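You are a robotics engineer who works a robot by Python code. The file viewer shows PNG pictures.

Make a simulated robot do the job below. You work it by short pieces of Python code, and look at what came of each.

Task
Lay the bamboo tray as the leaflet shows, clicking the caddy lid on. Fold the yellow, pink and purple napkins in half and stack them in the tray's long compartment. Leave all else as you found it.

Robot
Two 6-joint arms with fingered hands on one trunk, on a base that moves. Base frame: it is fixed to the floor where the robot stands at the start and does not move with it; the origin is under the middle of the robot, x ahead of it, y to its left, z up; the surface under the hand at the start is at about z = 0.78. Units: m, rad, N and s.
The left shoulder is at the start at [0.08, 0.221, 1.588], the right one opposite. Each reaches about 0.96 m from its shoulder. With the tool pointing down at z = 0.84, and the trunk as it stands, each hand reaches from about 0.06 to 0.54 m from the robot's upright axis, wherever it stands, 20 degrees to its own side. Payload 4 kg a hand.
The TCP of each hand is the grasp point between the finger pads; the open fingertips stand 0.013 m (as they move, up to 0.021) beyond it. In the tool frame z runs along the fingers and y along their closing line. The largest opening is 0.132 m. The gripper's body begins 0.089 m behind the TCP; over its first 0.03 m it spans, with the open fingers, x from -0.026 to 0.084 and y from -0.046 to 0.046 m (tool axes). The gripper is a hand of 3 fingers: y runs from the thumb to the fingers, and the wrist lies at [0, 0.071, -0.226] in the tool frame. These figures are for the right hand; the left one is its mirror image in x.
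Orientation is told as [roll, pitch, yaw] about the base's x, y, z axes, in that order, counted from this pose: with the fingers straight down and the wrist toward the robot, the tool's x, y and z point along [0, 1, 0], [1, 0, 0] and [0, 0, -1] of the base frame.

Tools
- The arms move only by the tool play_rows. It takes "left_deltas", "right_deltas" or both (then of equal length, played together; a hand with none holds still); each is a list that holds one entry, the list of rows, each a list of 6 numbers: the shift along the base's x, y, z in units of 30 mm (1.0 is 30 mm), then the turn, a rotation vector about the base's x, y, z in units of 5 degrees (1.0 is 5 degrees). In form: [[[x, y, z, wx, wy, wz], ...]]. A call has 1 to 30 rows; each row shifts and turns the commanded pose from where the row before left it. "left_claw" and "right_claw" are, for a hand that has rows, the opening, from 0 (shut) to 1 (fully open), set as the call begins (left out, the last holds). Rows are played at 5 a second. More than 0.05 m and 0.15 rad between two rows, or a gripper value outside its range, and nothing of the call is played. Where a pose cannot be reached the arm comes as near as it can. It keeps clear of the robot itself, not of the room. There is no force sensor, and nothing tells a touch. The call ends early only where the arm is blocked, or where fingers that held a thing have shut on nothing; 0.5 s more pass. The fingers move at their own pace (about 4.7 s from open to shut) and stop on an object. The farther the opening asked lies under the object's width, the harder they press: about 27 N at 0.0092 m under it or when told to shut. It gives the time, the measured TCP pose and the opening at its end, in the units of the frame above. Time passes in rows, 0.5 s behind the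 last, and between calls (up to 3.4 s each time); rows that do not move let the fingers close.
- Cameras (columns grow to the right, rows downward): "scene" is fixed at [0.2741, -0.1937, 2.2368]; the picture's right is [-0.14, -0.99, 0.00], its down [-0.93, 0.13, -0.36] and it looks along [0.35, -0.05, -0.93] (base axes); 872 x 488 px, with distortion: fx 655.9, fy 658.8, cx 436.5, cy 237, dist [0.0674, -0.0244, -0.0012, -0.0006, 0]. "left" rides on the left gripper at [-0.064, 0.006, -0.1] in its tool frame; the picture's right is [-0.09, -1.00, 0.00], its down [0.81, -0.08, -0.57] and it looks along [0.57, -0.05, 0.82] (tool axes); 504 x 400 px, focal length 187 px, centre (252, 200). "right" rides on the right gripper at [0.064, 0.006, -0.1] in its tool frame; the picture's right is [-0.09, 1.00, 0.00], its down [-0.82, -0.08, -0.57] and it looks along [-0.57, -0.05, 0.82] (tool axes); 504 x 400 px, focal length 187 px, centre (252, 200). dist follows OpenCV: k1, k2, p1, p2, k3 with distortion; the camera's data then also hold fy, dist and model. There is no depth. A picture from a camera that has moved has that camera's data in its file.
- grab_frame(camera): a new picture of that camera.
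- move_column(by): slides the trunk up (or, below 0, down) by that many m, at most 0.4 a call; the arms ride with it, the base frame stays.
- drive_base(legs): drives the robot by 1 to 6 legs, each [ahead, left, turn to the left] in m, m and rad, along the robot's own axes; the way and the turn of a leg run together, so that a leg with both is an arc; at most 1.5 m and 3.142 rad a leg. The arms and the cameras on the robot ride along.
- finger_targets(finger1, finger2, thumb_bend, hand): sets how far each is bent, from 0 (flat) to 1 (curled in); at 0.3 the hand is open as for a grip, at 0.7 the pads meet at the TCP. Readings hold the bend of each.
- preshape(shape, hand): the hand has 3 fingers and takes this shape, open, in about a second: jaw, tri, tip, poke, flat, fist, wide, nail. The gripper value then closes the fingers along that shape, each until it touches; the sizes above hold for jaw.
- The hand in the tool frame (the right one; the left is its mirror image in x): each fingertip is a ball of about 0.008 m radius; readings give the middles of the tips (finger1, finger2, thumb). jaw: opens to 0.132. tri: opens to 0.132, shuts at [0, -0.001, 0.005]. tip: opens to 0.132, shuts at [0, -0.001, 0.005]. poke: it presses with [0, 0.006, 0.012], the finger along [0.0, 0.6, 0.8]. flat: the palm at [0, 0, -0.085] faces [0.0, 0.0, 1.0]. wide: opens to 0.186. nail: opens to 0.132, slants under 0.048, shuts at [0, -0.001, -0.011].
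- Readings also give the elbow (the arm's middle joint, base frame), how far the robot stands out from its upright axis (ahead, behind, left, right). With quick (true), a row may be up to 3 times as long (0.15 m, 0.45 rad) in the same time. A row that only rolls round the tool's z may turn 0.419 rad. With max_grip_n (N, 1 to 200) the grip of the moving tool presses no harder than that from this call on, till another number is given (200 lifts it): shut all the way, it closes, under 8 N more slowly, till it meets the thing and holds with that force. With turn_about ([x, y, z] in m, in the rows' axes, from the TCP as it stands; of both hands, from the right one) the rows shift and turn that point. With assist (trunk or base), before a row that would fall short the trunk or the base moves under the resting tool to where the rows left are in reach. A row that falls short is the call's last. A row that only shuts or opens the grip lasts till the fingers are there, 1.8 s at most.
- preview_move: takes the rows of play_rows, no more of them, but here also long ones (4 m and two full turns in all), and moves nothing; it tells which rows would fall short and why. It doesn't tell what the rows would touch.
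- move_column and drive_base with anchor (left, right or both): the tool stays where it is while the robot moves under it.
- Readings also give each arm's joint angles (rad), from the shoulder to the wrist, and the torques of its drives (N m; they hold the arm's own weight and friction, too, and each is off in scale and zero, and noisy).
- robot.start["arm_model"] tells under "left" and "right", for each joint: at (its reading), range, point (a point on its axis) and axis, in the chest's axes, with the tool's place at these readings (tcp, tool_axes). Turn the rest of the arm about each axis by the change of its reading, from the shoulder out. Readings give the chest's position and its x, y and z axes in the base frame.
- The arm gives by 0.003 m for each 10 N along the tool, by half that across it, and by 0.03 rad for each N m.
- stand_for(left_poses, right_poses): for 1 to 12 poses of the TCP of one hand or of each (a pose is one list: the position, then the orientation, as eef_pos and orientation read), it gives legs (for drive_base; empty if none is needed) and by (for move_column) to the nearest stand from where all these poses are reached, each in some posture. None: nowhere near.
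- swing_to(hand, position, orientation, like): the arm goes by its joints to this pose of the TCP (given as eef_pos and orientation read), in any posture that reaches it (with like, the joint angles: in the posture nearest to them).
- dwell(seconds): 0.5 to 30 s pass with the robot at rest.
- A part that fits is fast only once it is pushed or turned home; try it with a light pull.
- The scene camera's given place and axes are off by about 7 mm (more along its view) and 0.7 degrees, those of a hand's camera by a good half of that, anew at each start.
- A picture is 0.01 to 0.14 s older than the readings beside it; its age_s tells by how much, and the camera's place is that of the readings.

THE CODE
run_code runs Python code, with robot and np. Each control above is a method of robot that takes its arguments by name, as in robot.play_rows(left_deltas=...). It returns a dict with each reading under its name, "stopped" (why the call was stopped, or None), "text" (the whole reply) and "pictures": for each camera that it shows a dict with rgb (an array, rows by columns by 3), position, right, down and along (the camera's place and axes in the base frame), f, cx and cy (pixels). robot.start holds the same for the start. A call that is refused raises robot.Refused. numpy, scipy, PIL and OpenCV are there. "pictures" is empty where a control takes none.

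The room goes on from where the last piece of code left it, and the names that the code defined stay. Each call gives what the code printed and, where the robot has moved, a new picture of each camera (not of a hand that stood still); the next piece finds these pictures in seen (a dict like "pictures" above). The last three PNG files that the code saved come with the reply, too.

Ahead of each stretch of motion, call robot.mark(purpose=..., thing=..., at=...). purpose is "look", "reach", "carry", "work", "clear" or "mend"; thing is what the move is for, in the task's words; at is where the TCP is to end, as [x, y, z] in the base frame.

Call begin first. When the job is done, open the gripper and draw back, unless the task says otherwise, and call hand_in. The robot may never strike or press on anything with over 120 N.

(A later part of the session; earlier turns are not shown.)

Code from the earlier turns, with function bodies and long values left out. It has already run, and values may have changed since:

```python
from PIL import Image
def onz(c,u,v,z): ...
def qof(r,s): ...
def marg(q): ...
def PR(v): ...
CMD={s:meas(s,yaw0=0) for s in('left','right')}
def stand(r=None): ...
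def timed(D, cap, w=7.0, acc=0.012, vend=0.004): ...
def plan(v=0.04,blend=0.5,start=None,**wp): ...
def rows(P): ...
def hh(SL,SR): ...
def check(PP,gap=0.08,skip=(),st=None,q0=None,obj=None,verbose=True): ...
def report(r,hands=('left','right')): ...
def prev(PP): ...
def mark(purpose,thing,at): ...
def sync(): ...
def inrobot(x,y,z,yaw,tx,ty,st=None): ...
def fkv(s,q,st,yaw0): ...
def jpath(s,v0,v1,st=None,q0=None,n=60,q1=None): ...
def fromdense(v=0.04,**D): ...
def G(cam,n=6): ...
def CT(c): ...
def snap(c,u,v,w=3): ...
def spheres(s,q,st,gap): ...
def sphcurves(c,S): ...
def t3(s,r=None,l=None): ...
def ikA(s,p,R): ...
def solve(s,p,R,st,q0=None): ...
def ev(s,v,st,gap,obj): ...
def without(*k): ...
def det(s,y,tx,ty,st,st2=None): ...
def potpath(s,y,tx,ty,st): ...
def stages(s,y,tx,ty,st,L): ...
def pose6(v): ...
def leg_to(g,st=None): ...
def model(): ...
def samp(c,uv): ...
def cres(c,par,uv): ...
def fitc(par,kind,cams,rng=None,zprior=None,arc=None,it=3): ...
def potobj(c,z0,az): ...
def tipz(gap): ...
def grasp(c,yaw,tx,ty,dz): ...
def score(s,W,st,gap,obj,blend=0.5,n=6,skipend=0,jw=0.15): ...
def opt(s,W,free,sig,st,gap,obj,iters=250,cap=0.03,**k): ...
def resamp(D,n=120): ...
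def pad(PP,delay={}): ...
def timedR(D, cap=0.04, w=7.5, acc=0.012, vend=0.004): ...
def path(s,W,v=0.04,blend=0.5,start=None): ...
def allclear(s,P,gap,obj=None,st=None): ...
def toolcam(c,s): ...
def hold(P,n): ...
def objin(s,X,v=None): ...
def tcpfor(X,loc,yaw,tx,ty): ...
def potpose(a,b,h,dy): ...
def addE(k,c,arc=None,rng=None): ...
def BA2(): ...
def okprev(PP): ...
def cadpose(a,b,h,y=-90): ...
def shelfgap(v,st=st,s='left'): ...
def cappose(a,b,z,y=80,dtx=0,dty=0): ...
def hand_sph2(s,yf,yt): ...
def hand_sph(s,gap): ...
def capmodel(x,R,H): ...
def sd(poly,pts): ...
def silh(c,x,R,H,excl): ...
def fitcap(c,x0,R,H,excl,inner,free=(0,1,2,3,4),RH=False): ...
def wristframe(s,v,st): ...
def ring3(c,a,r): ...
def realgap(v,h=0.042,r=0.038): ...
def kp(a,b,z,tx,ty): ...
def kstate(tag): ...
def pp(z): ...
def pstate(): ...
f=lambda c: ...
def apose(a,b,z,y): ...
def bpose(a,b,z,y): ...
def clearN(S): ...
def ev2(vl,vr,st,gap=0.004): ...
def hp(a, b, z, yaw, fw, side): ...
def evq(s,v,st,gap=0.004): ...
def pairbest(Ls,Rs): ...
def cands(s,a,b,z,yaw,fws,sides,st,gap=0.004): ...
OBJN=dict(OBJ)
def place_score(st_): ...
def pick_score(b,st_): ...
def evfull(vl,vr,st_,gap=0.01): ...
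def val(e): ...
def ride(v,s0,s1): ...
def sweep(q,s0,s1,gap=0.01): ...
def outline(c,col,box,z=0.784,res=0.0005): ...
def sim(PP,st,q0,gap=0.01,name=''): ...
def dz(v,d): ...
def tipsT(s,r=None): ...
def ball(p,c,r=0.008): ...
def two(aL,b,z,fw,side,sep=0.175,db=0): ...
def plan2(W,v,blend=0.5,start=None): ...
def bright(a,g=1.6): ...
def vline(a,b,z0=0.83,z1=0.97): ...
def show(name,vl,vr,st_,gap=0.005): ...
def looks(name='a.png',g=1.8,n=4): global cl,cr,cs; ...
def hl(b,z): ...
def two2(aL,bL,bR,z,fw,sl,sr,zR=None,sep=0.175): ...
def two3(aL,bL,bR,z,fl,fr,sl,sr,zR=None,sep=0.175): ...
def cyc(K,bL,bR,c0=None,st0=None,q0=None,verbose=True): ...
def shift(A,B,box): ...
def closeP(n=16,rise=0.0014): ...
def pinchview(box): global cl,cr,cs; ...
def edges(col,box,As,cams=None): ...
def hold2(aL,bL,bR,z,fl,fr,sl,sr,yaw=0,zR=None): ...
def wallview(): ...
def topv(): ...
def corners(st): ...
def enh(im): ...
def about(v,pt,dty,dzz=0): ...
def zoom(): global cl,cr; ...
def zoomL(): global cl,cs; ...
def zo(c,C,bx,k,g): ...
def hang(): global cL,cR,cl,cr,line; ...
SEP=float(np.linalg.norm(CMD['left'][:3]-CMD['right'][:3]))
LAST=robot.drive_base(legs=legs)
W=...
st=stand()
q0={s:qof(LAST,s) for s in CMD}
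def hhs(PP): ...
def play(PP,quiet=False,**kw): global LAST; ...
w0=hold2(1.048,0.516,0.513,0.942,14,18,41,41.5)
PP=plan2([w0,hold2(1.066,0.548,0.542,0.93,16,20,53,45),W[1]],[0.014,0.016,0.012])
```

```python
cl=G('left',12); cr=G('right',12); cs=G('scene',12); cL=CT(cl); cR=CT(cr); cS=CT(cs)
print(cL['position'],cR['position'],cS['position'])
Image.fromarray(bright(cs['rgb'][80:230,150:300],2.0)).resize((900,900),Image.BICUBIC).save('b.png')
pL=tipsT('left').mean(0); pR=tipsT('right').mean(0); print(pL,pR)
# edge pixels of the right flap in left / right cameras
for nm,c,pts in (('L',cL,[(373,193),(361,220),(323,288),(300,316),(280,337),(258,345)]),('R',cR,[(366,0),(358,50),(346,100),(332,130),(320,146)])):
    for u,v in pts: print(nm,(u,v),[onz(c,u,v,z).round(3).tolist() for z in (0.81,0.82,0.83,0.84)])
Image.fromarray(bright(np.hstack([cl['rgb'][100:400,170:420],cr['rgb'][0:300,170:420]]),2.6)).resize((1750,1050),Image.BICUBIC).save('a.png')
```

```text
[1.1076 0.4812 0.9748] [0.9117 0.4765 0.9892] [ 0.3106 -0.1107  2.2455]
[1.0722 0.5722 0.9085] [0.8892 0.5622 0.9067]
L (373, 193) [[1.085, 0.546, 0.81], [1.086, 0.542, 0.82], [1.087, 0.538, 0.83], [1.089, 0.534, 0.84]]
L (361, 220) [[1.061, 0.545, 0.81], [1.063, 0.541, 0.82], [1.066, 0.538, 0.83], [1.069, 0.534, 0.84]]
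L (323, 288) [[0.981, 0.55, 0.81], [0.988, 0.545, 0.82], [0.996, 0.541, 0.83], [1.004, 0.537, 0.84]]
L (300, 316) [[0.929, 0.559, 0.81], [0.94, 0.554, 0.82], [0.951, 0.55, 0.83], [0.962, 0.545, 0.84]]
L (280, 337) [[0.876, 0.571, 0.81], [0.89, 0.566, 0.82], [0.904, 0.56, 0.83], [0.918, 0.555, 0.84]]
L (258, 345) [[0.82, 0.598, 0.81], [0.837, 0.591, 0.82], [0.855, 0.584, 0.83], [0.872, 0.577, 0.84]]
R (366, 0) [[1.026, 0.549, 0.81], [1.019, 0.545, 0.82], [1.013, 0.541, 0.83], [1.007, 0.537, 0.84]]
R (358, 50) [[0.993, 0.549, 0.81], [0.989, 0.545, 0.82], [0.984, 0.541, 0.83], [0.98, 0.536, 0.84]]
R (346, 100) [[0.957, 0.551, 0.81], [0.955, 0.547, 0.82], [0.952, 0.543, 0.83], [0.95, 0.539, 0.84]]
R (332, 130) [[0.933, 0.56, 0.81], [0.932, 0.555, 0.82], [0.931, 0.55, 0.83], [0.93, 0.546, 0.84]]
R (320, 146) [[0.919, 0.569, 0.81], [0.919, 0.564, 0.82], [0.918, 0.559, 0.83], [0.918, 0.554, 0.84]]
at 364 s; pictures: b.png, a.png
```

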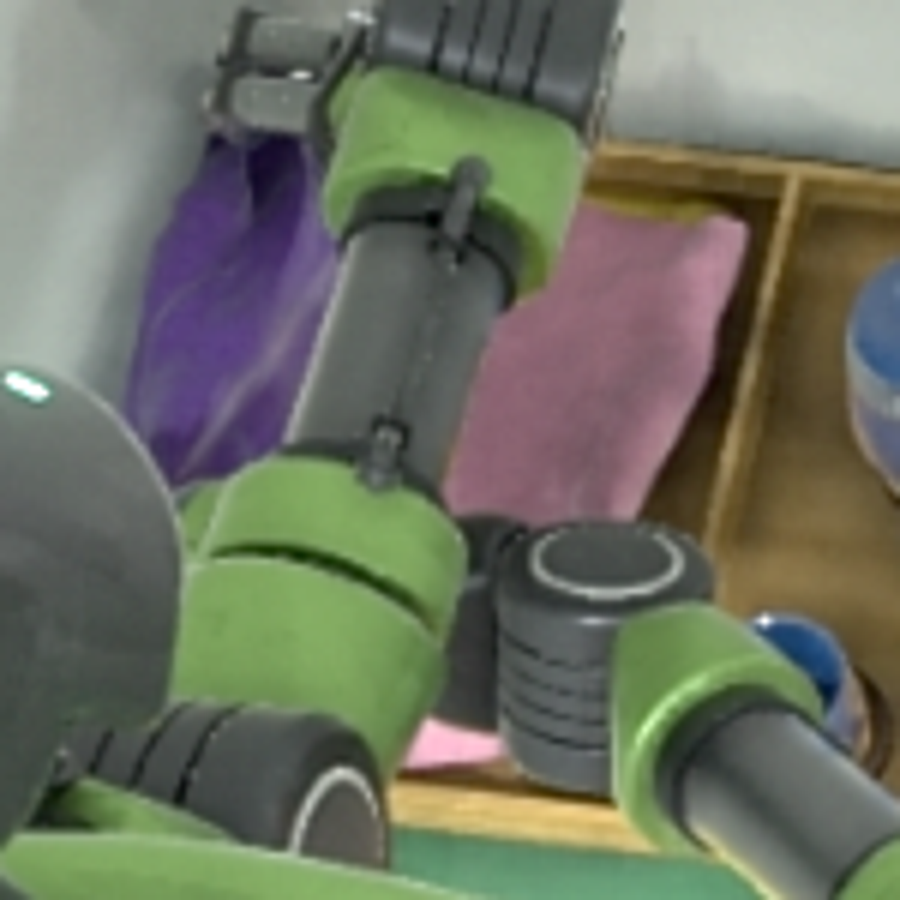

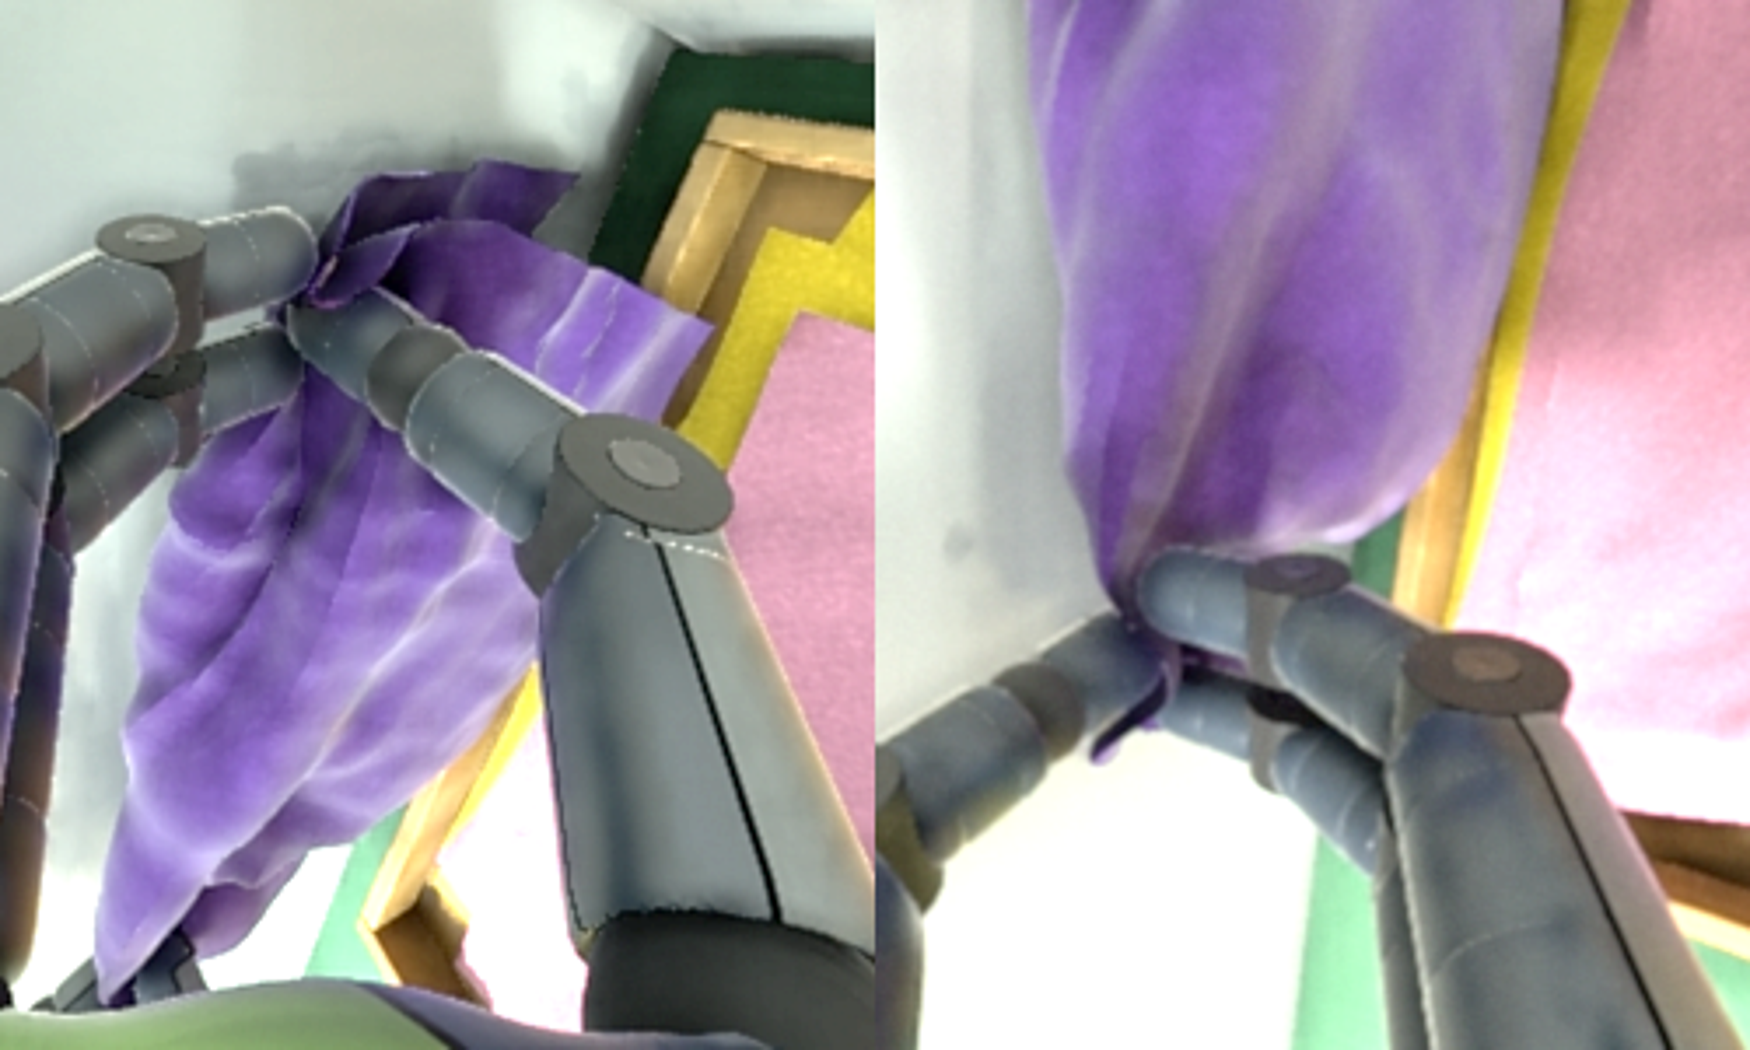

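```python
st=stand(); q0={s:qof(LAST,s) for s in CMD}
wu=hold2(1.072,0.571,0.568,0.938,17,22,62,51)
PP=plan2([wu],[0.012]); sim(PP,st,q0,0.005); print(hhs(PP))
for s in PP: allclear(s,PP[s],0.005,obj=OBJN)
assert okprev(PP)
mark('mend','purple napkin',wu[0])
play(PP); looks(g=2.2); wallview()
```

```text
rows 3 l clr 0.008 leftwall@3 jm 0.78 err 0.0001 dq 0.04 | r clr 0.011 leftwall@3 jm 0.69 err 0.0002 dq 0.03 hh 0.034@3
[0.035 0.035 0.034 0.034]
left rows 3 jmarg 0.78 {'leftwall': 0.008, 'back': 0.017}
right rows 3 jmarg 0.69 {'leftwall': 0.012}
left T [  1.0713   0.5707   0.9367  90.0043 -17.4012 -61.7114] d [-0.0007 -0.0003 -0.0013  0.0043 -0.4012  0.2886] gap 0.0024 q [-0.07  0.4   1.11 -0.39 -1.22  1.54]
right T [  0.8874   0.5673   0.9375 -89.9722  22.1409  51.0315] d [-0.0006 -0.0007 -0.0005  0.0278  0.1409  0.0315] gap 0.0024 q [-0.83  0.4   0.85  2.18 -0.62  0.56]
t 365.2 stopped None stand [0.427 0.175 4.731 1.489]
at 366 s; pictures: scene, right, left, a.png, c.png
```

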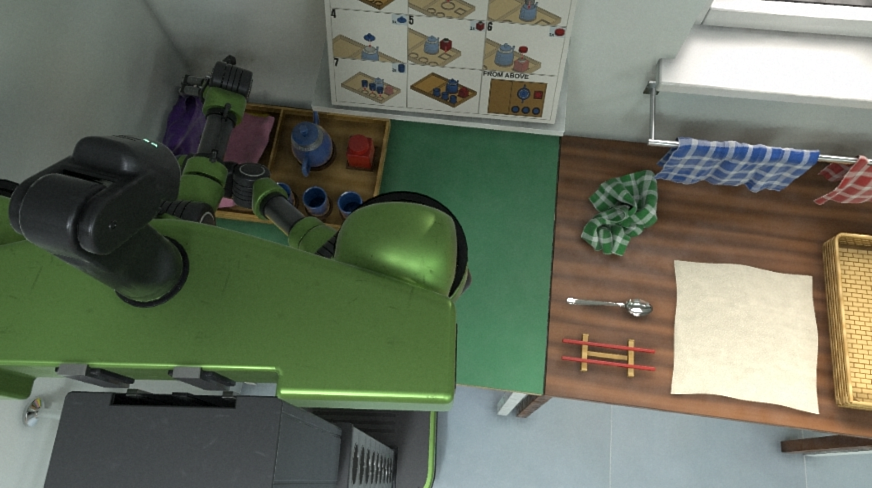

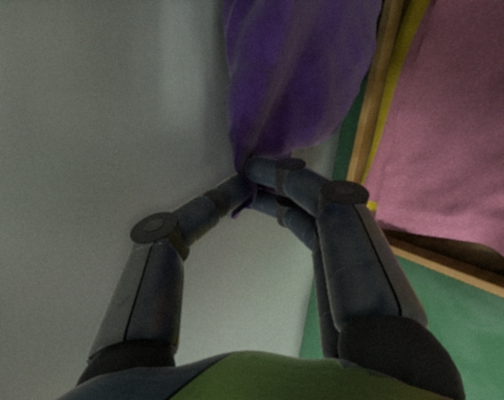

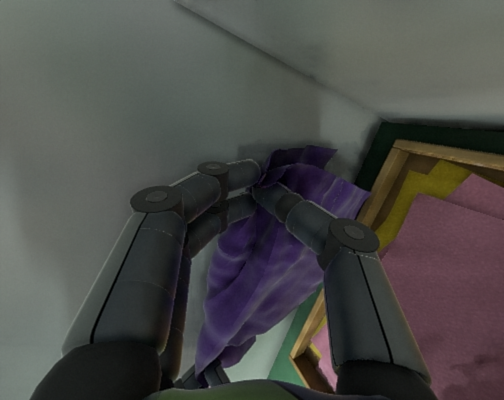

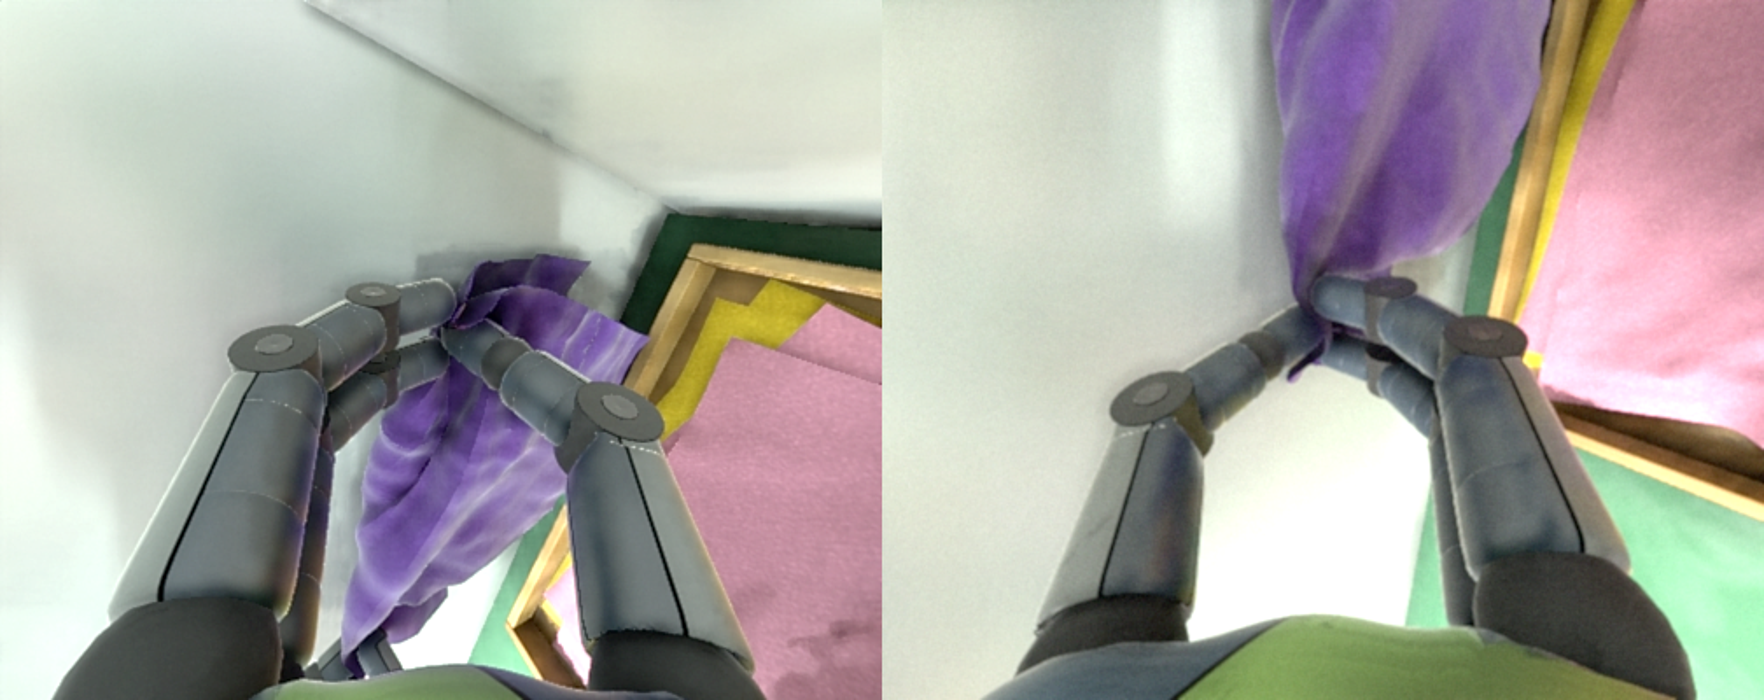

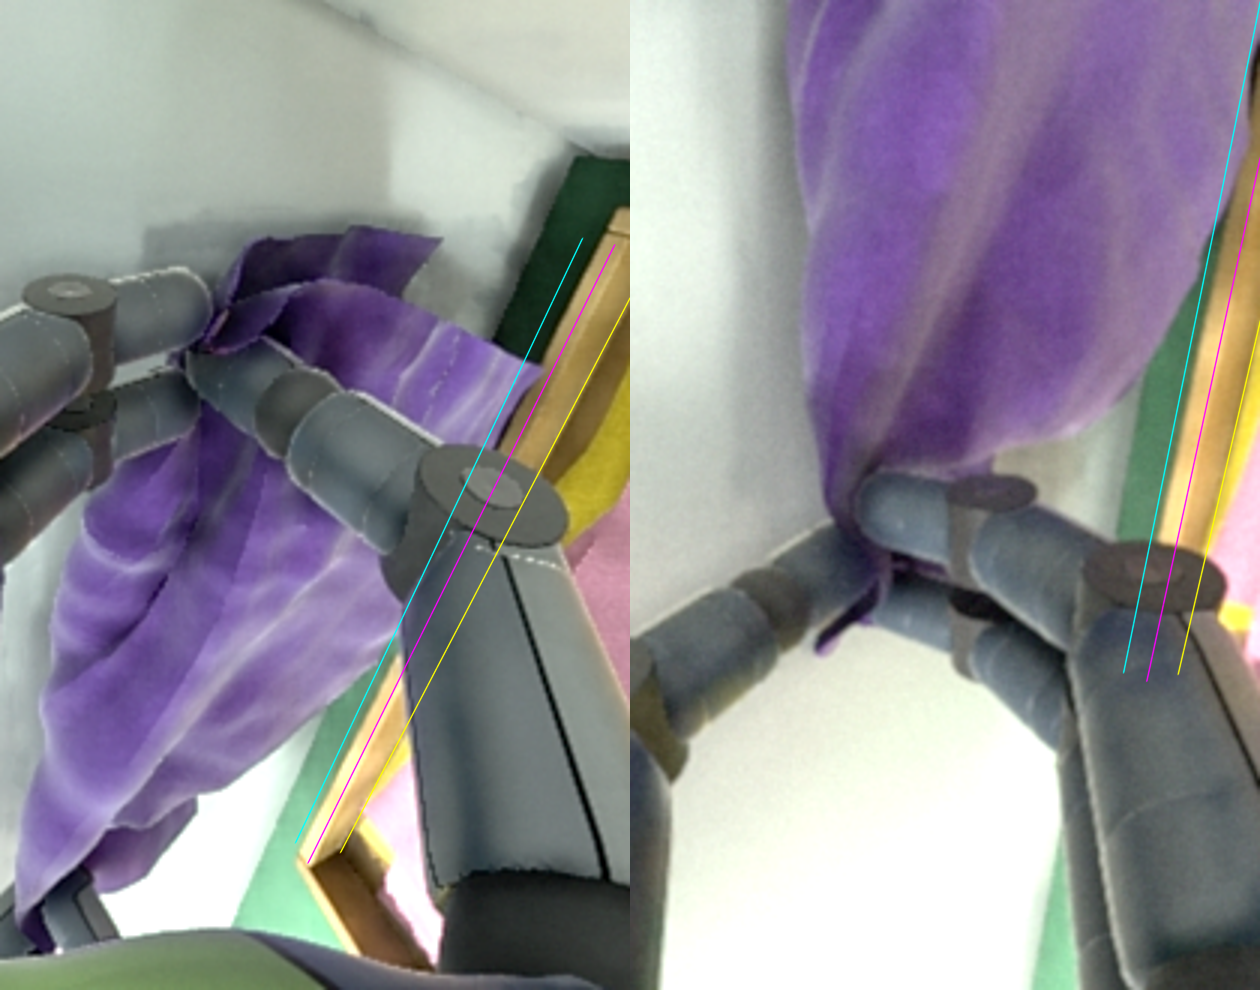

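```python
st=stand(); q0={s:qof(LAST,s) for s in CMD}
WA=[hold2(1.072,0.571,0.565,0.893,17,22,61,47,zR=0.884),hold2(1.072,0.553,0.549,0.888,17,22,60,45,zR=0.877),hold2(1.072,0.528,0.526,0.883,17,21,56,41,zR=0.869)]
PP=plan2(WA,[0.011,0.007,0.007],blend=0.3); sim(PP,st,q0,0.005); print(hhs(PP)); print(PP['left'][:,:3].round(3).tolist())
for s in PP: allclear(s,PP[s],0.005,obj=OBJN)
assert okprev(PP)
mark('carry','purple napkin',WA[-1][0])
play(PP); looks(g=2.2); wallview()
```

```text
rows 12 l clr 0.008 leftwall@4 jm 0.78 err 0.0002 dq 0.04 | r clr 0.011 leftwall@0 jm 0.48 err 0.0001 dq 0.07 hh 0.034@0
[0.034 0.037 0.041 0.043 0.043 0.044 0.044 0.045 0.045 0.045 0.045 0.045 0.045]
[[1.072, 0.571, 0.938], [1.072, 0.571, 0.931], [1.072, 0.571, 0.922], [1.072, 0.571, 0.914], [1.072, 0.571, 0.905], [1.072, 0.57, 0.897], [1.072, 0.567, 0.892], [1.072, 0.56, 0.89], [1.072, 0.554, 0.888], [1.072, 0.547, 0.887], [1.072, 0.541, 0.886], [1.072, 0.534, 0.884], [1.072, 0.528, 0.883]]
left rows 12 jmarg 0.78 {'leftwall': 0.008, 'back': 0.017}
right rows 12 jmarg 0.48 {'leftwall': 0.012, 'tray': 0.046}
left T [  1.0716   0.528    0.8824  90.0332 -17.2932 -55.9505] d [-0.0004  0.     -0.0006  0.0332 -0.2932  0.0495] gap 0.0024 q [-0.12  0.43  0.94 -0.31 -1.1   1.61]
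right T [  0.8881   0.5253   0.8693 -90.189   21.5092  40.8939] d [ 0.     -0.0007  0.0003 -0.189   0.5092 -0.1061] gap 0.0024 q [-0.8   0.38  0.78  2.05 -0.56  0.61]
t 368.7 stopped None stand [0.427 0.175 4.731 1.489]
at 369 s; pictures: scene, right, left, a.png, c.png
```

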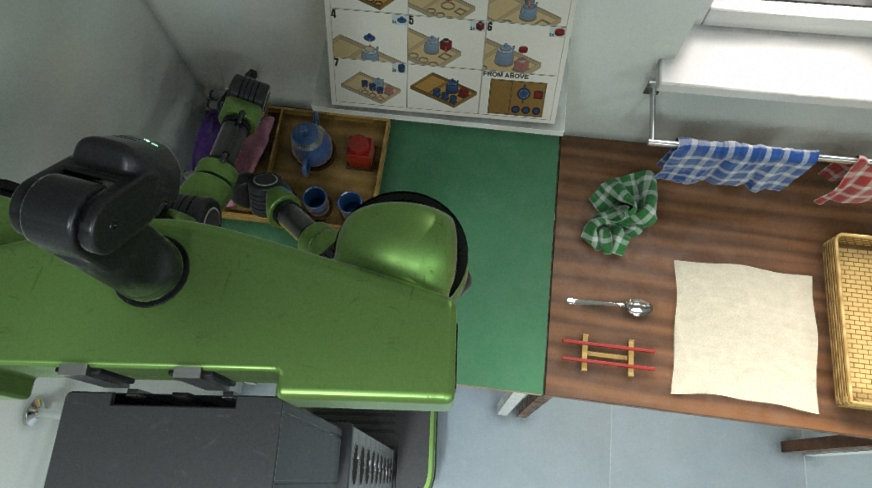

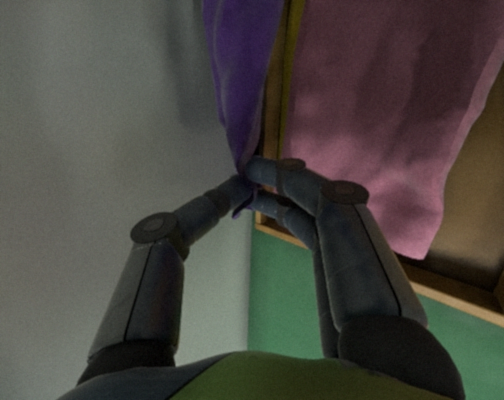

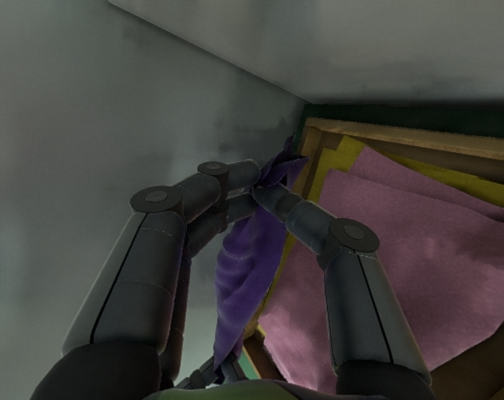

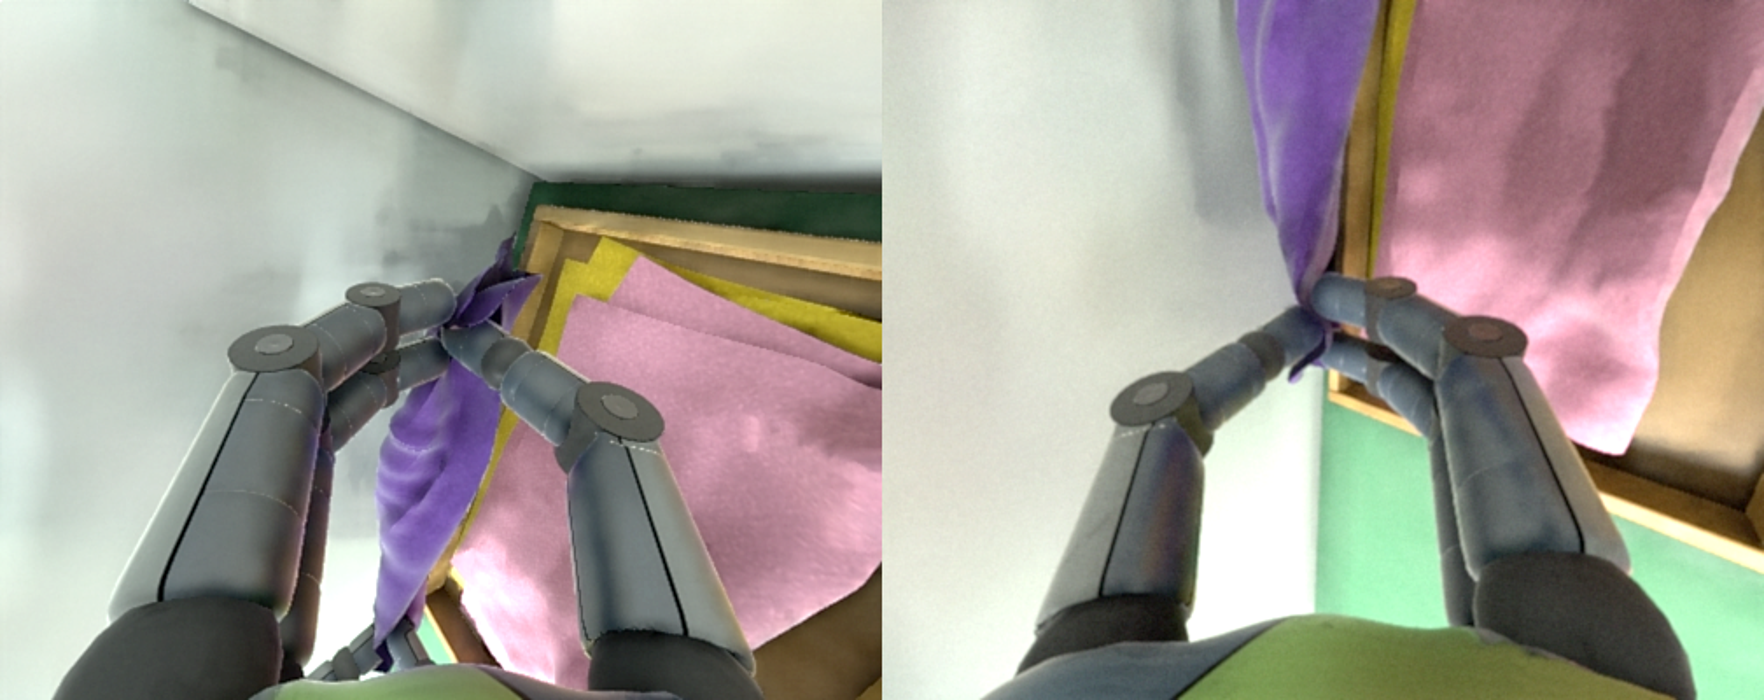

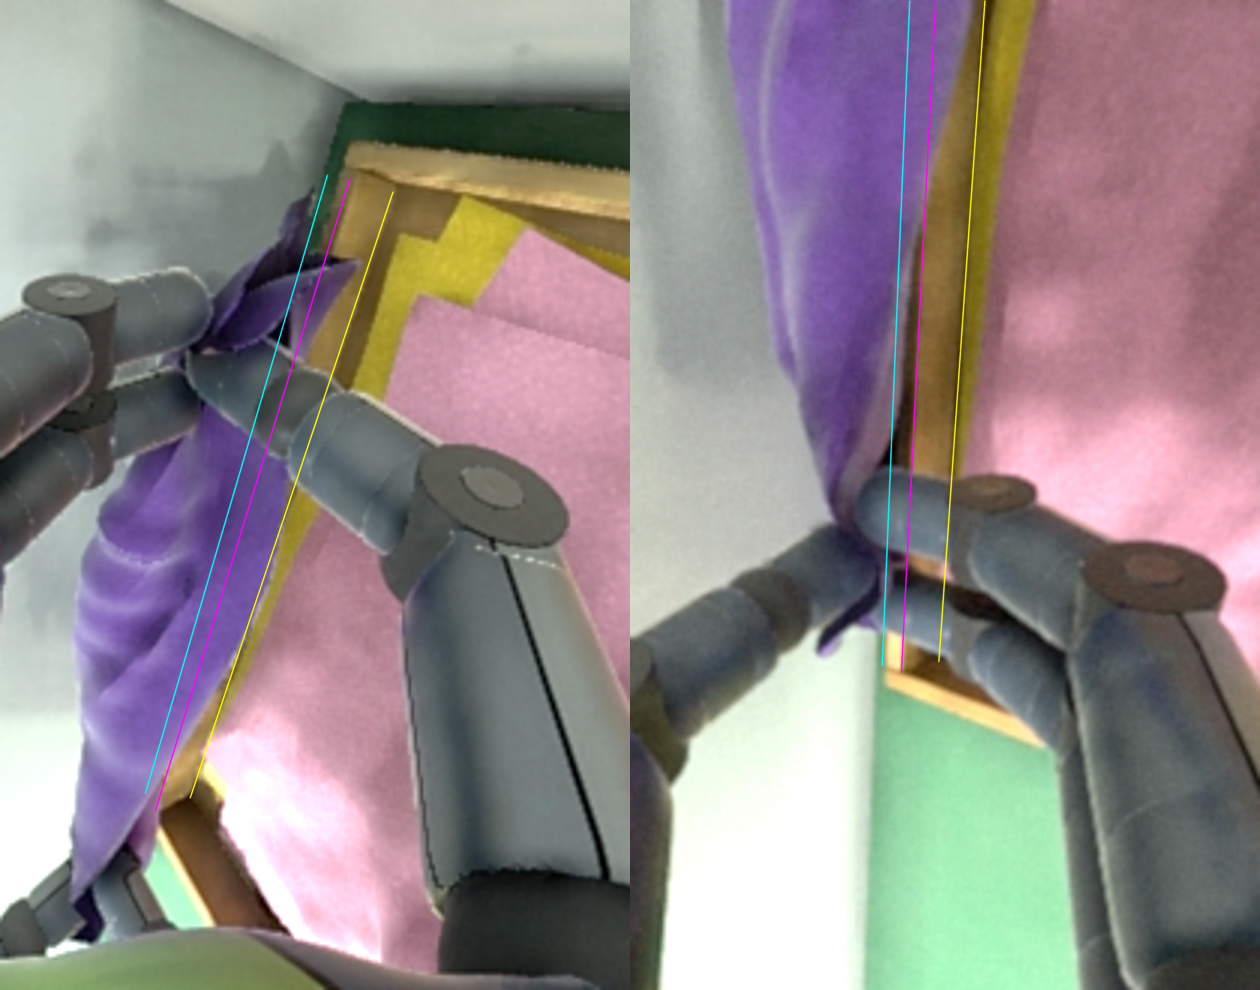

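```python
st=stand(); q0={s:qof(LAST,s) for s in CMD}
WB=[hold2(1.072,0.502,0.500,0.866,16,19,48,33,zR=0.858),hold2(1.072,0.478,0.478,0.846,15,17,38,25,zR=0.845),hold2(1.072,0.461,0.461,0.830,15,16,30,19,zR=0.834)]
PP=plan2(WB,[0.009,0.008,0.006]); sim(PP,st,q0,0.005); print(hhs(PP))
for s in PP: allclear(s,PP[s],0.005,obj=OBJN)
assert okprev(PP)
mark('carry','purple napkin',WB[-1][0])
play(PP); looks(g=2.2); topv()
```

```text
rows 21 l clr 0.017 back@13 jm 0.84 err 0.0001 dq 0.03 | r clr 0.022 r1@21 jm 0.72 err 0.0002 dq 0.07 hh 0.035@21
[0.045 0.044 0.044 0.044 0.043 0.043 0.042 0.041 0.04  0.039 0.039 0.038 0.038 0.038 0.037 0.037 0.037 0.036 0.036 0.036 0.036 0.035]
left rows 21 jmarg 0.84 {'back': 0.017, 'tray': 0.022, 'top': 0.03, 'lid': 0.038, 'strainer': 0.043, 'collar': 0.046, 'pot': 0.046, 'pot3': 0.046, 'pot2': 0.048}
right rows 21 jmarg 0.72 {'r1': 0.021, 'tray': 0.025, 'top': 0.032}
left T [  1.072    0.4606   0.8295  90.129  -15.1803 -29.6648] d [ 0.     -0.0004 -0.0005  0.129  -0.1803  0.3352] gap 0.0024 q [-0.07  0.46  0.88  0.21 -1.11  1.39]
right T [  0.8881   0.4602   0.8341 -89.8284  16.4579  18.9496] d [ 0.0001 -0.0008  0.0001  0.1716  0.4579 -0.0504] gap 0.0024 q [-0.78  0.31  0.99  1.   -0.51  1.63]
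t 374.0 stopped None stand [0.427 0.175 4.731 1.489]
at 374 s; pictures: scene, right, left, a.png, c.png
```

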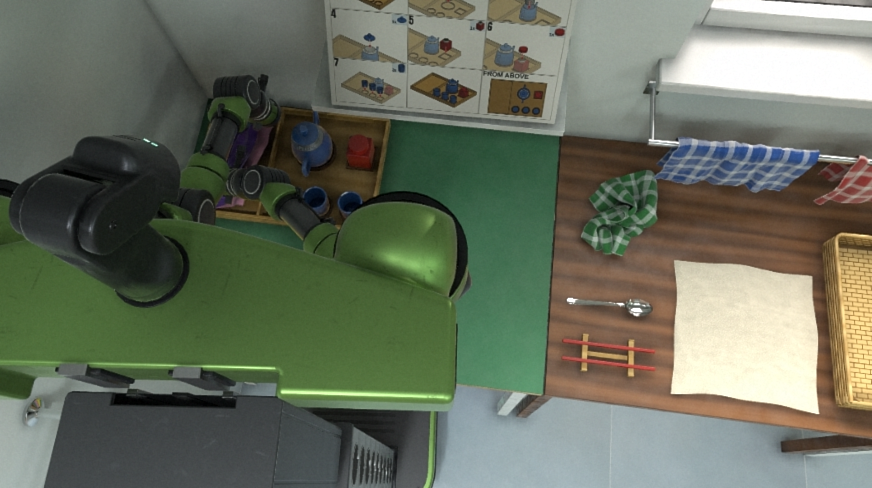

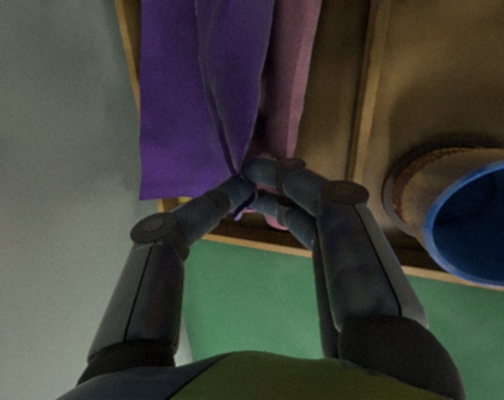

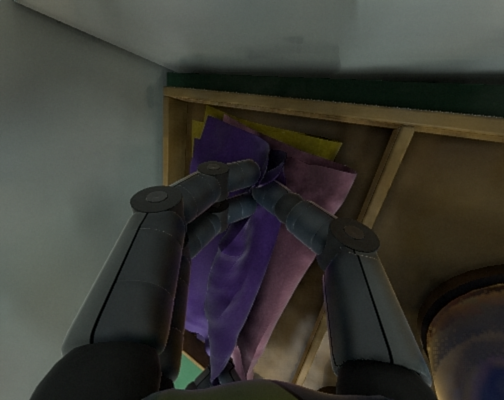

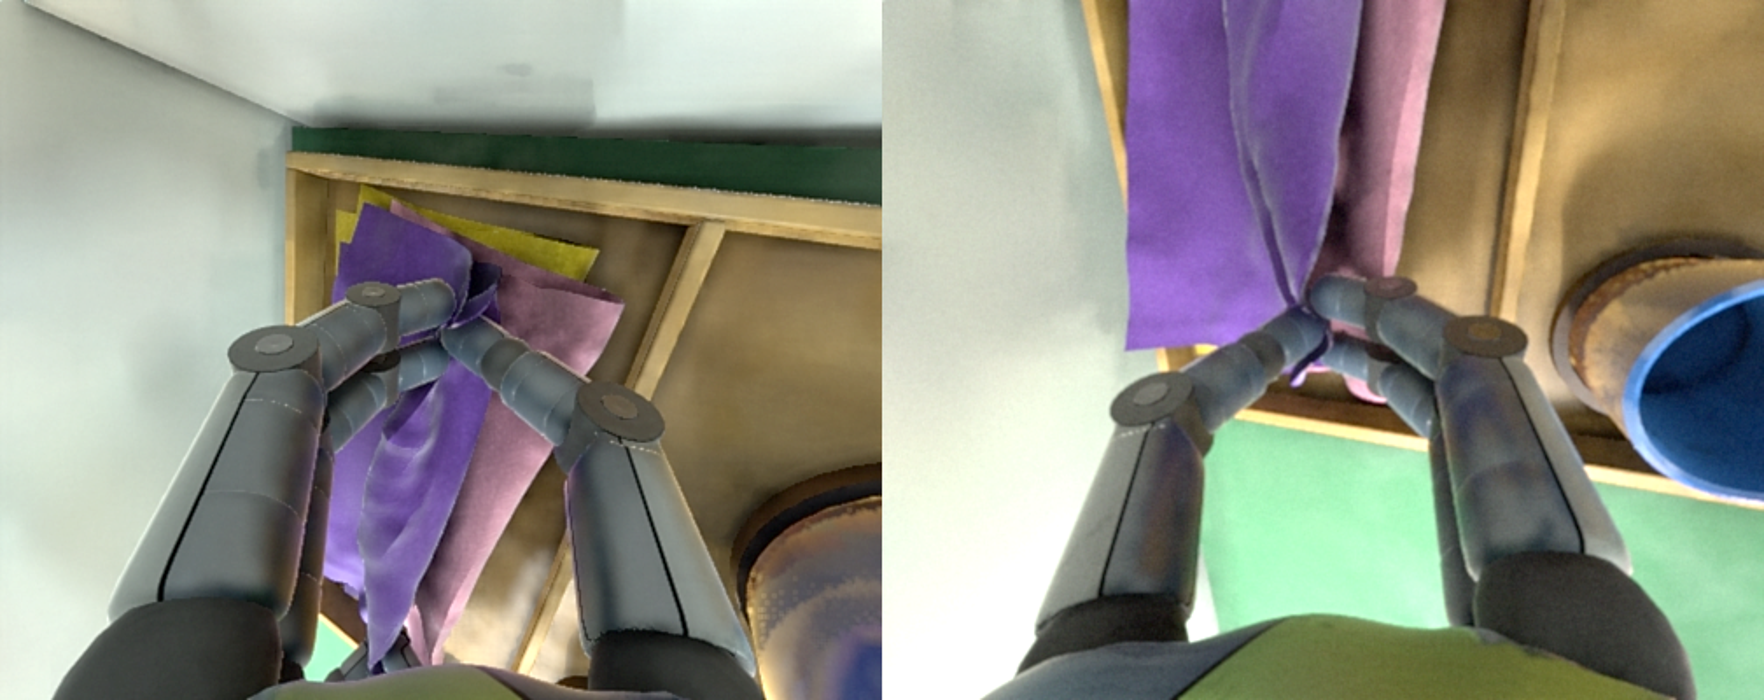

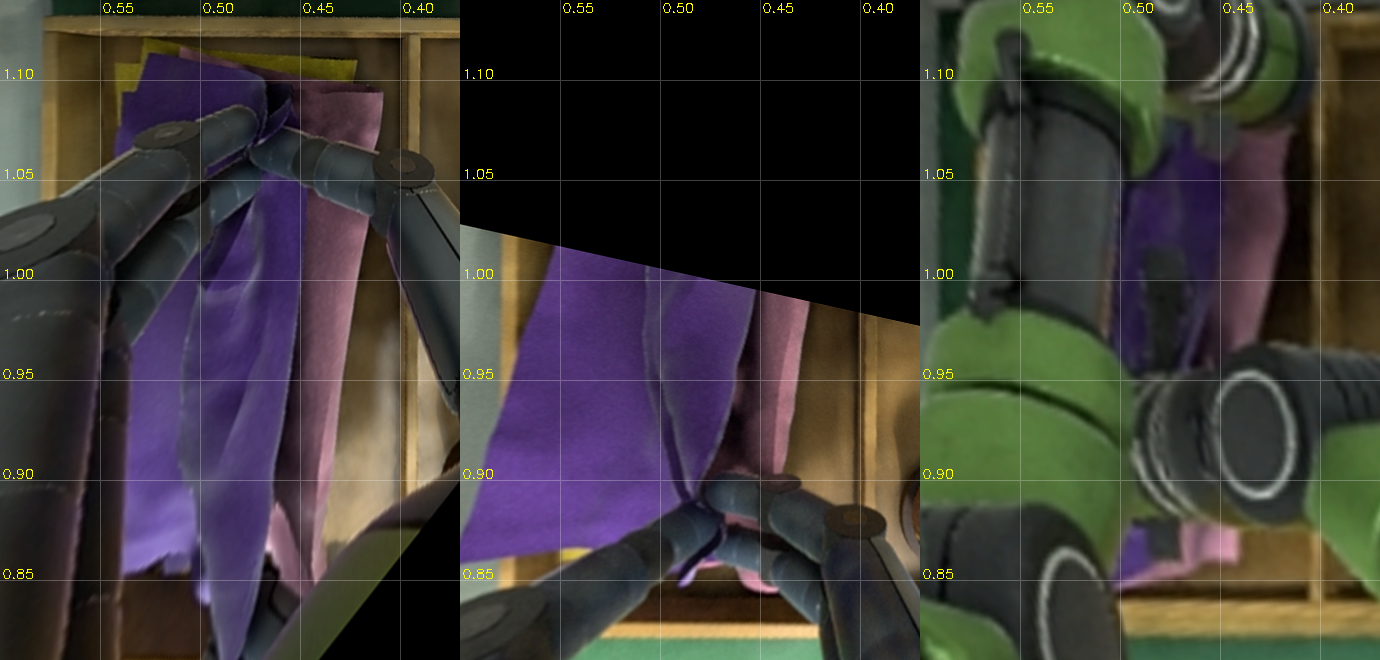

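```python
cR=CT(cr); cL=CT(cl); print(cR['position'])
for u,v in [(140,199),(141,140),(140,90),(141,0)]: print((u,v),[onz(cR,u,v,z).round(3).tolist() for z in (0.805,0.815,0.825)])
st=stand(); q0={s:qof(LAST,s) for s in CMD}
for bR,sr,fr,zR in [(0.44,10,16,0.836),(0.44,5,16,0.836),(0.436,5,15,0.838),(0.436,0,15,0.838)]:
    for sl in (30,24):
        w=hold2(1.072,0.457,bR,0.828,15,fr,sl,sr,yaw=0,zR=zR); PP=plan2([w],[0.005]); print(bR,sr,sl,hhs(PP)[-1],okprev(PP))
    allclear('right',[w[1]],0.005,obj=OBJN); allclear('right',[w[1]],0.033,obj=OBJN)
Image.fromarray(bright(cr['rgb'][0:280,90:370],2.4)).resize((1120,1120),Image.BICUBIC).save('a.png')
```

```text
[0.9194 0.4183 0.9406]
(140, 199) [[0.861, 0.597, 0.805], [0.865, 0.584, 0.815], [0.87, 0.571, 0.825]]
(141, 140) [[0.92, 0.577, 0.805], [0.92, 0.565, 0.815], [0.92, 0.554, 0.825]]
(140, 90) [[0.96, 0.566, 0.805], [0.957, 0.555, 0.815], [0.954, 0.544, 0.825]]
(141, 0) [[1.014, 0.548, 0.805], [1.007, 0.538, 0.815], [1.0, 0.528, 0.825]]
0.44 10 30 0.011 True
0.44 10 24 0.023 True
right rows 0 jmarg 1.02 {'r1': 0.017, 'tray': 0.023, 'top': 0.036}
right rows 0 jmarg 1.02 {'r1': 0.011, 'tray': 0.013, 'top': 0.033}
0.44 5 30 -0.004 True
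0.44 5 24 0.006 True
right rows 0 jmarg 0.91 {'r1': 0.022, 'tray': 0.025, 'top': 0.036}
right rows 0 jmarg 0.91 {'tray': 0.013, 'r1': 0.014, 'top': 0.035}
0.436 5 30 -0.007 True
0.436 5 24 0.005 True
right rows 0 jmarg 0.91 {'r1': 0.019, 'tray': 0.023, 'top': 0.039}
right rows 0 jmarg 0.91 {'r1': 0.012, 'tray': 0.013, 'top': 0.037}
0.436 0 30 -0.017 True
0.436 0 24 -0.009 True
right rows 0 jmarg 0.80 {'r1': 0.023, 'tray': 0.023, 'top': 0.039}
right rows 0 jmarg 0.80 {'tray': 0.014, 'r1': 0.016, 'top': 0.039}
at 374 s; pictures: scene, a.png
```

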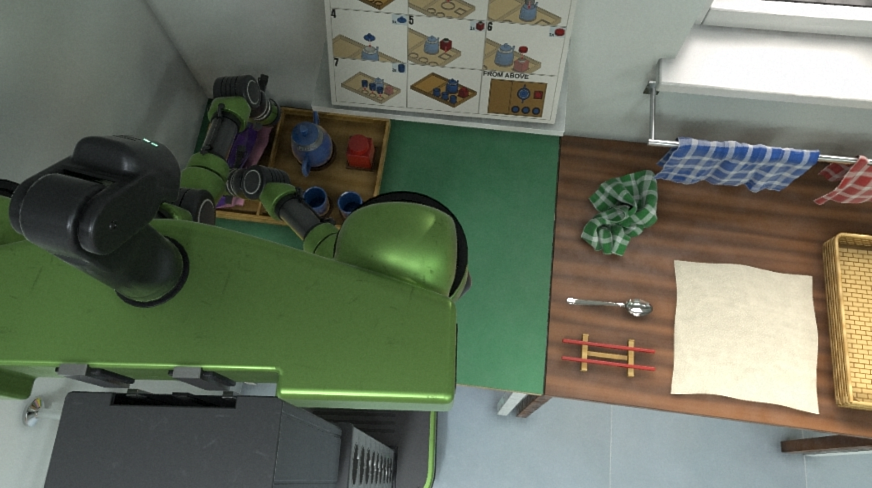

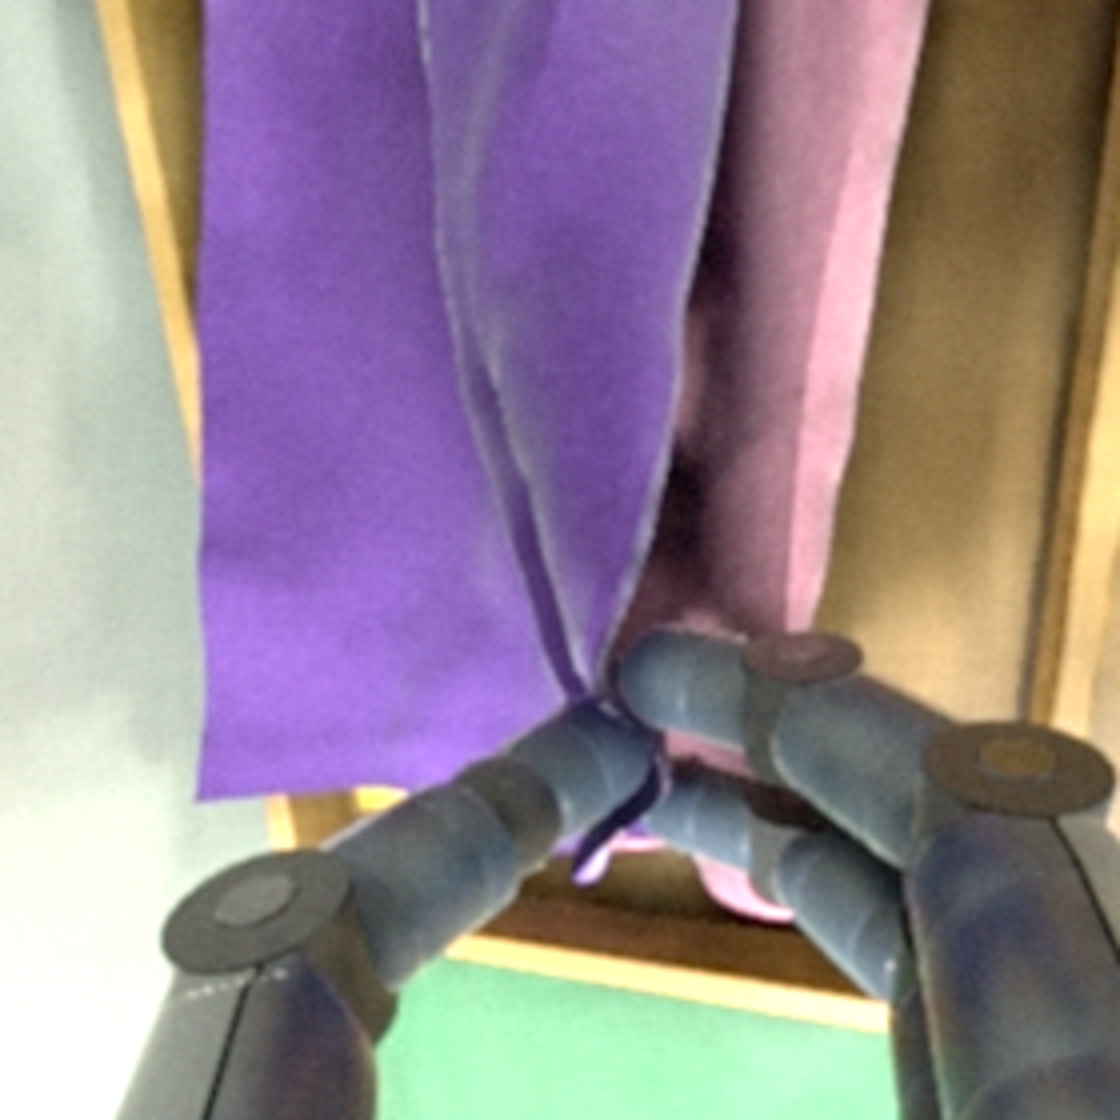

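```python
res=[]
for bR in (0.442,0.436):
  for yw in (0,10,18):
    for sr in (8,12,16):
      for fr in (12,18):
        for sl in (18,24):
            L=hp(1.072,0.458,0.828,90,15,sl); R_=hp(1.072-np.sqrt(SEP**2-(0.458-bR)**2)+0.001,bR,0.838,-90+yw,fr,sr)
            ql,_=solve('left',*PR(L),st,q0['left']); qr,e=solve('right',*PR(R_),st,q0['right'])
            Sl=spheres('left',ql,st,0.005); Sr=spheres('right',qr,st,0.005); So=spheres('right',qr,st,0.033)
            res.append((bR,yw,sr,fr,sl,round(hh(Sl,Sr),3),round(clearN(Sr)[0],3),round(clearN(So)[0],3),round(clearN(spheres('left',ql,st,0.033))[0],3),round(marg(qr),2)))
for r in res:
    if r[5]>=0.024 and r[6]>0.008: print(tuple(float(x) for x in r))
```

```text
(0.442, 0.0, 8.0, 12.0, 18.0, 0.025, 0.023, 0.016, 0.018, 0.97)
(0.442, 0.0, 8.0, 18.0, 18.0, 0.028, 0.022, 0.015, 0.018, 0.97)
(0.442, 0.0, 12.0, 12.0, 18.0, 0.028, 0.019, 0.013, 0.018, 0.99)
(0.442, 0.0, 12.0, 12.0, 24.0, 0.024, 0.019, 0.013, 0.017, 0.99)
(0.442, 0.0, 12.0, 18.0, 18.0, 0.039, 0.017, 0.012, 0.018, 1.03)
(0.442, 0.0, 12.0, 18.0, 24.0, 0.031, 0.017, 0.012, 0.017, 1.03)
(0.442, 0.0, 16.0, 12.0, 18.0, 0.032, 0.014, 0.01, 0.018, 1.0)
(0.442, 0.0, 16.0, 12.0, 24.0, 0.026, 0.014, 0.01, 0.017, 1.0)
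(0.442, 0.0, 16.0, 18.0, 18.0, 0.042, 0.013, 0.01, 0.018, 1.04)
(0.442, 0.0, 16.0, 18.0, 24.0, 0.037, 0.013, 0.01, 0.017, 1.04)
(0.442, 10.0, 8.0, 18.0, 18.0, 0.025, 0.021, 0.014, 0.018, 1.0)
(0.442, 10.0, 12.0, 12.0, 18.0, 0.025, 0.019, 0.011, 0.018, 0.96)
(0.442, 10.0, 12.0, 18.0, 18.0, 0.036, 0.017, 0.011, 0.018, 1.01)
(0.442, 10.0, 12.0, 18.0, 24.0, 0.028, 0.017, 0.011, 0.017, 1.01)
(0.442, 10.0, 16.0, 12.0, 18.0, 0.027, 0.014, 0.008, 0.018, 0.97)
(0.442, 10.0, 16.0, 18.0, 18.0, 0.038, 0.013, 0.008, 0.018, 1.02)
(0.442, 10.0, 16.0, 18.0, 24.0, 0.035, 0.013, 0.008, 0.017, 1.02)
(0.442, 18.0, 12.0, 12.0, 18.0, 0.025, 0.019, 0.012, 0.018, 0.93)
(0.442, 18.0, 12.0, 18.0, 18.0, 0.037, 0.018, 0.011, 0.018, 0.99)
(0.442, 18.0, 12.0, 18.0, 24.0, 0.025, 0.018, 0.011, 0.017, 0.99)
(0.442, 18.0, 16.0, 12.0, 18.0, 0.026, 0.015, 0.009, 0.018, 0.94)
(0.442, 18.0, 16.0, 12.0, 24.0, 0.025, 0.015, 0.009, 0.017, 0.94)
(0.442, 18.0, 16.0, 18.0, 18.0, 0.038, 0.014, 0.009, 0.018, 1.0)
(0.442, 18.0, 16.0, 18.0, 24.0, 0.037, 0.014, 0.009, 0.017, 1.0)
(0.436, 0.0, 8.0, 12.0, 18.0, 0.027, 0.018, 0.011, 0.018, 1.0)
(0.436, 0.0, 8.0, 18.0, 18.0, 0.032, 0.017, 0.01, 0.018, 0.98)
(0.436, 0.0, 12.0, 12.0, 18.0, 0.03, 0.015, 0.008, 0.018, 1.01)
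(0.436, 0.0, 12.0, 12.0, 24.0, 0.024, 0.015, 0.008, 0.017, 1.01)
(0.436, 0.0, 12.0, 18.0, 18.0, 0.041, 0.015, 0.007, 0.018, 1.05)
(0.436, 0.0, 12.0, 18.0, 24.0, 0.035, 0.015, 0.007, 0.017, 1.05)
(0.436, 0.0, 16.0, 12.0, 18.0, 0.035, 0.012, 0.005, 0.018, 1.02)
(0.436, 0.0, 16.0, 12.0, 24.0, 0.027, 0.012, 0.005, 0.017, 1.02)
(0.436, 0.0, 16.0, 18.0, 18.0, 0.044, 0.01, 0.004, 0.018, 1.06)
(0.436, 0.0, 16.0, 18.0, 24.0, 0.037, 0.01, 0.004, 0.017, 1.06)
(0.436, 10.0, 8.0, 18.0, 18.0, 0.031, 0.016, 0.009, 0.018, 1.02)
(0.436, 10.0, 12.0, 12.0, 18.0, 0.025, 0.013, 0.007, 0.018, 0.98)
(0.436, 10.0, 12.0, 18.0, 18.0, 0.037, 0.013, 0.006, 0.018, 1.03)
(0.436, 10.0, 12.0, 18.0, 24.0, 0.033, 0.013, 0.006, 0.017, 1.03)
(0.436, 10.0, 16.0, 12.0, 18.0, 0.028, 0.011, 0.003, 0.018, 0.99)
(0.436, 10.0, 16.0, 18.0, 18.0, 0.039, 0.01, 0.003, 0.018, 1.04)
(0.436, 10.0, 16.0, 18.0, 24.0, 0.035, 0.01, 0.003, 0.017, 1.04)
(0.436, 18.0, 8.0, 18.0, 18.0, 0.028, 0.016, 0.011, 0.018, 0.99)
(0.436, 18.0, 12.0, 12.0, 18.0, 0.025, 0.014, 0.008, 0.018, 0.95)
(0.436, 18.0, 12.0, 18.0, 18.0, 0.037, 0.013, 0.007, 0.018, 1.01)
(0.436, 18.0, 12.0, 18.0, 24.0, 0.03, 0.013, 0.007, 0.017, 1.01)
(0.436, 18.0, 16.0, 12.0, 18.0, 0.026, 0.011, 0.004, 0.018, 0.96)
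(0.436, 18.0, 16.0, 12.0, 24.0, 0.024, 0.011, 0.004, 0.017, 0.96)
(0.436, 18.0, 16.0, 18.0, 18.0, 0.038, 0.01, 0.004, 0.018, 1.02)
(0.436, 18.0, 16.0, 18.0, 24.0, 0.036, 0.01, 0.004, 0.017, 1.02)
at 374 s; pictures: none, as the robot has not moved
```

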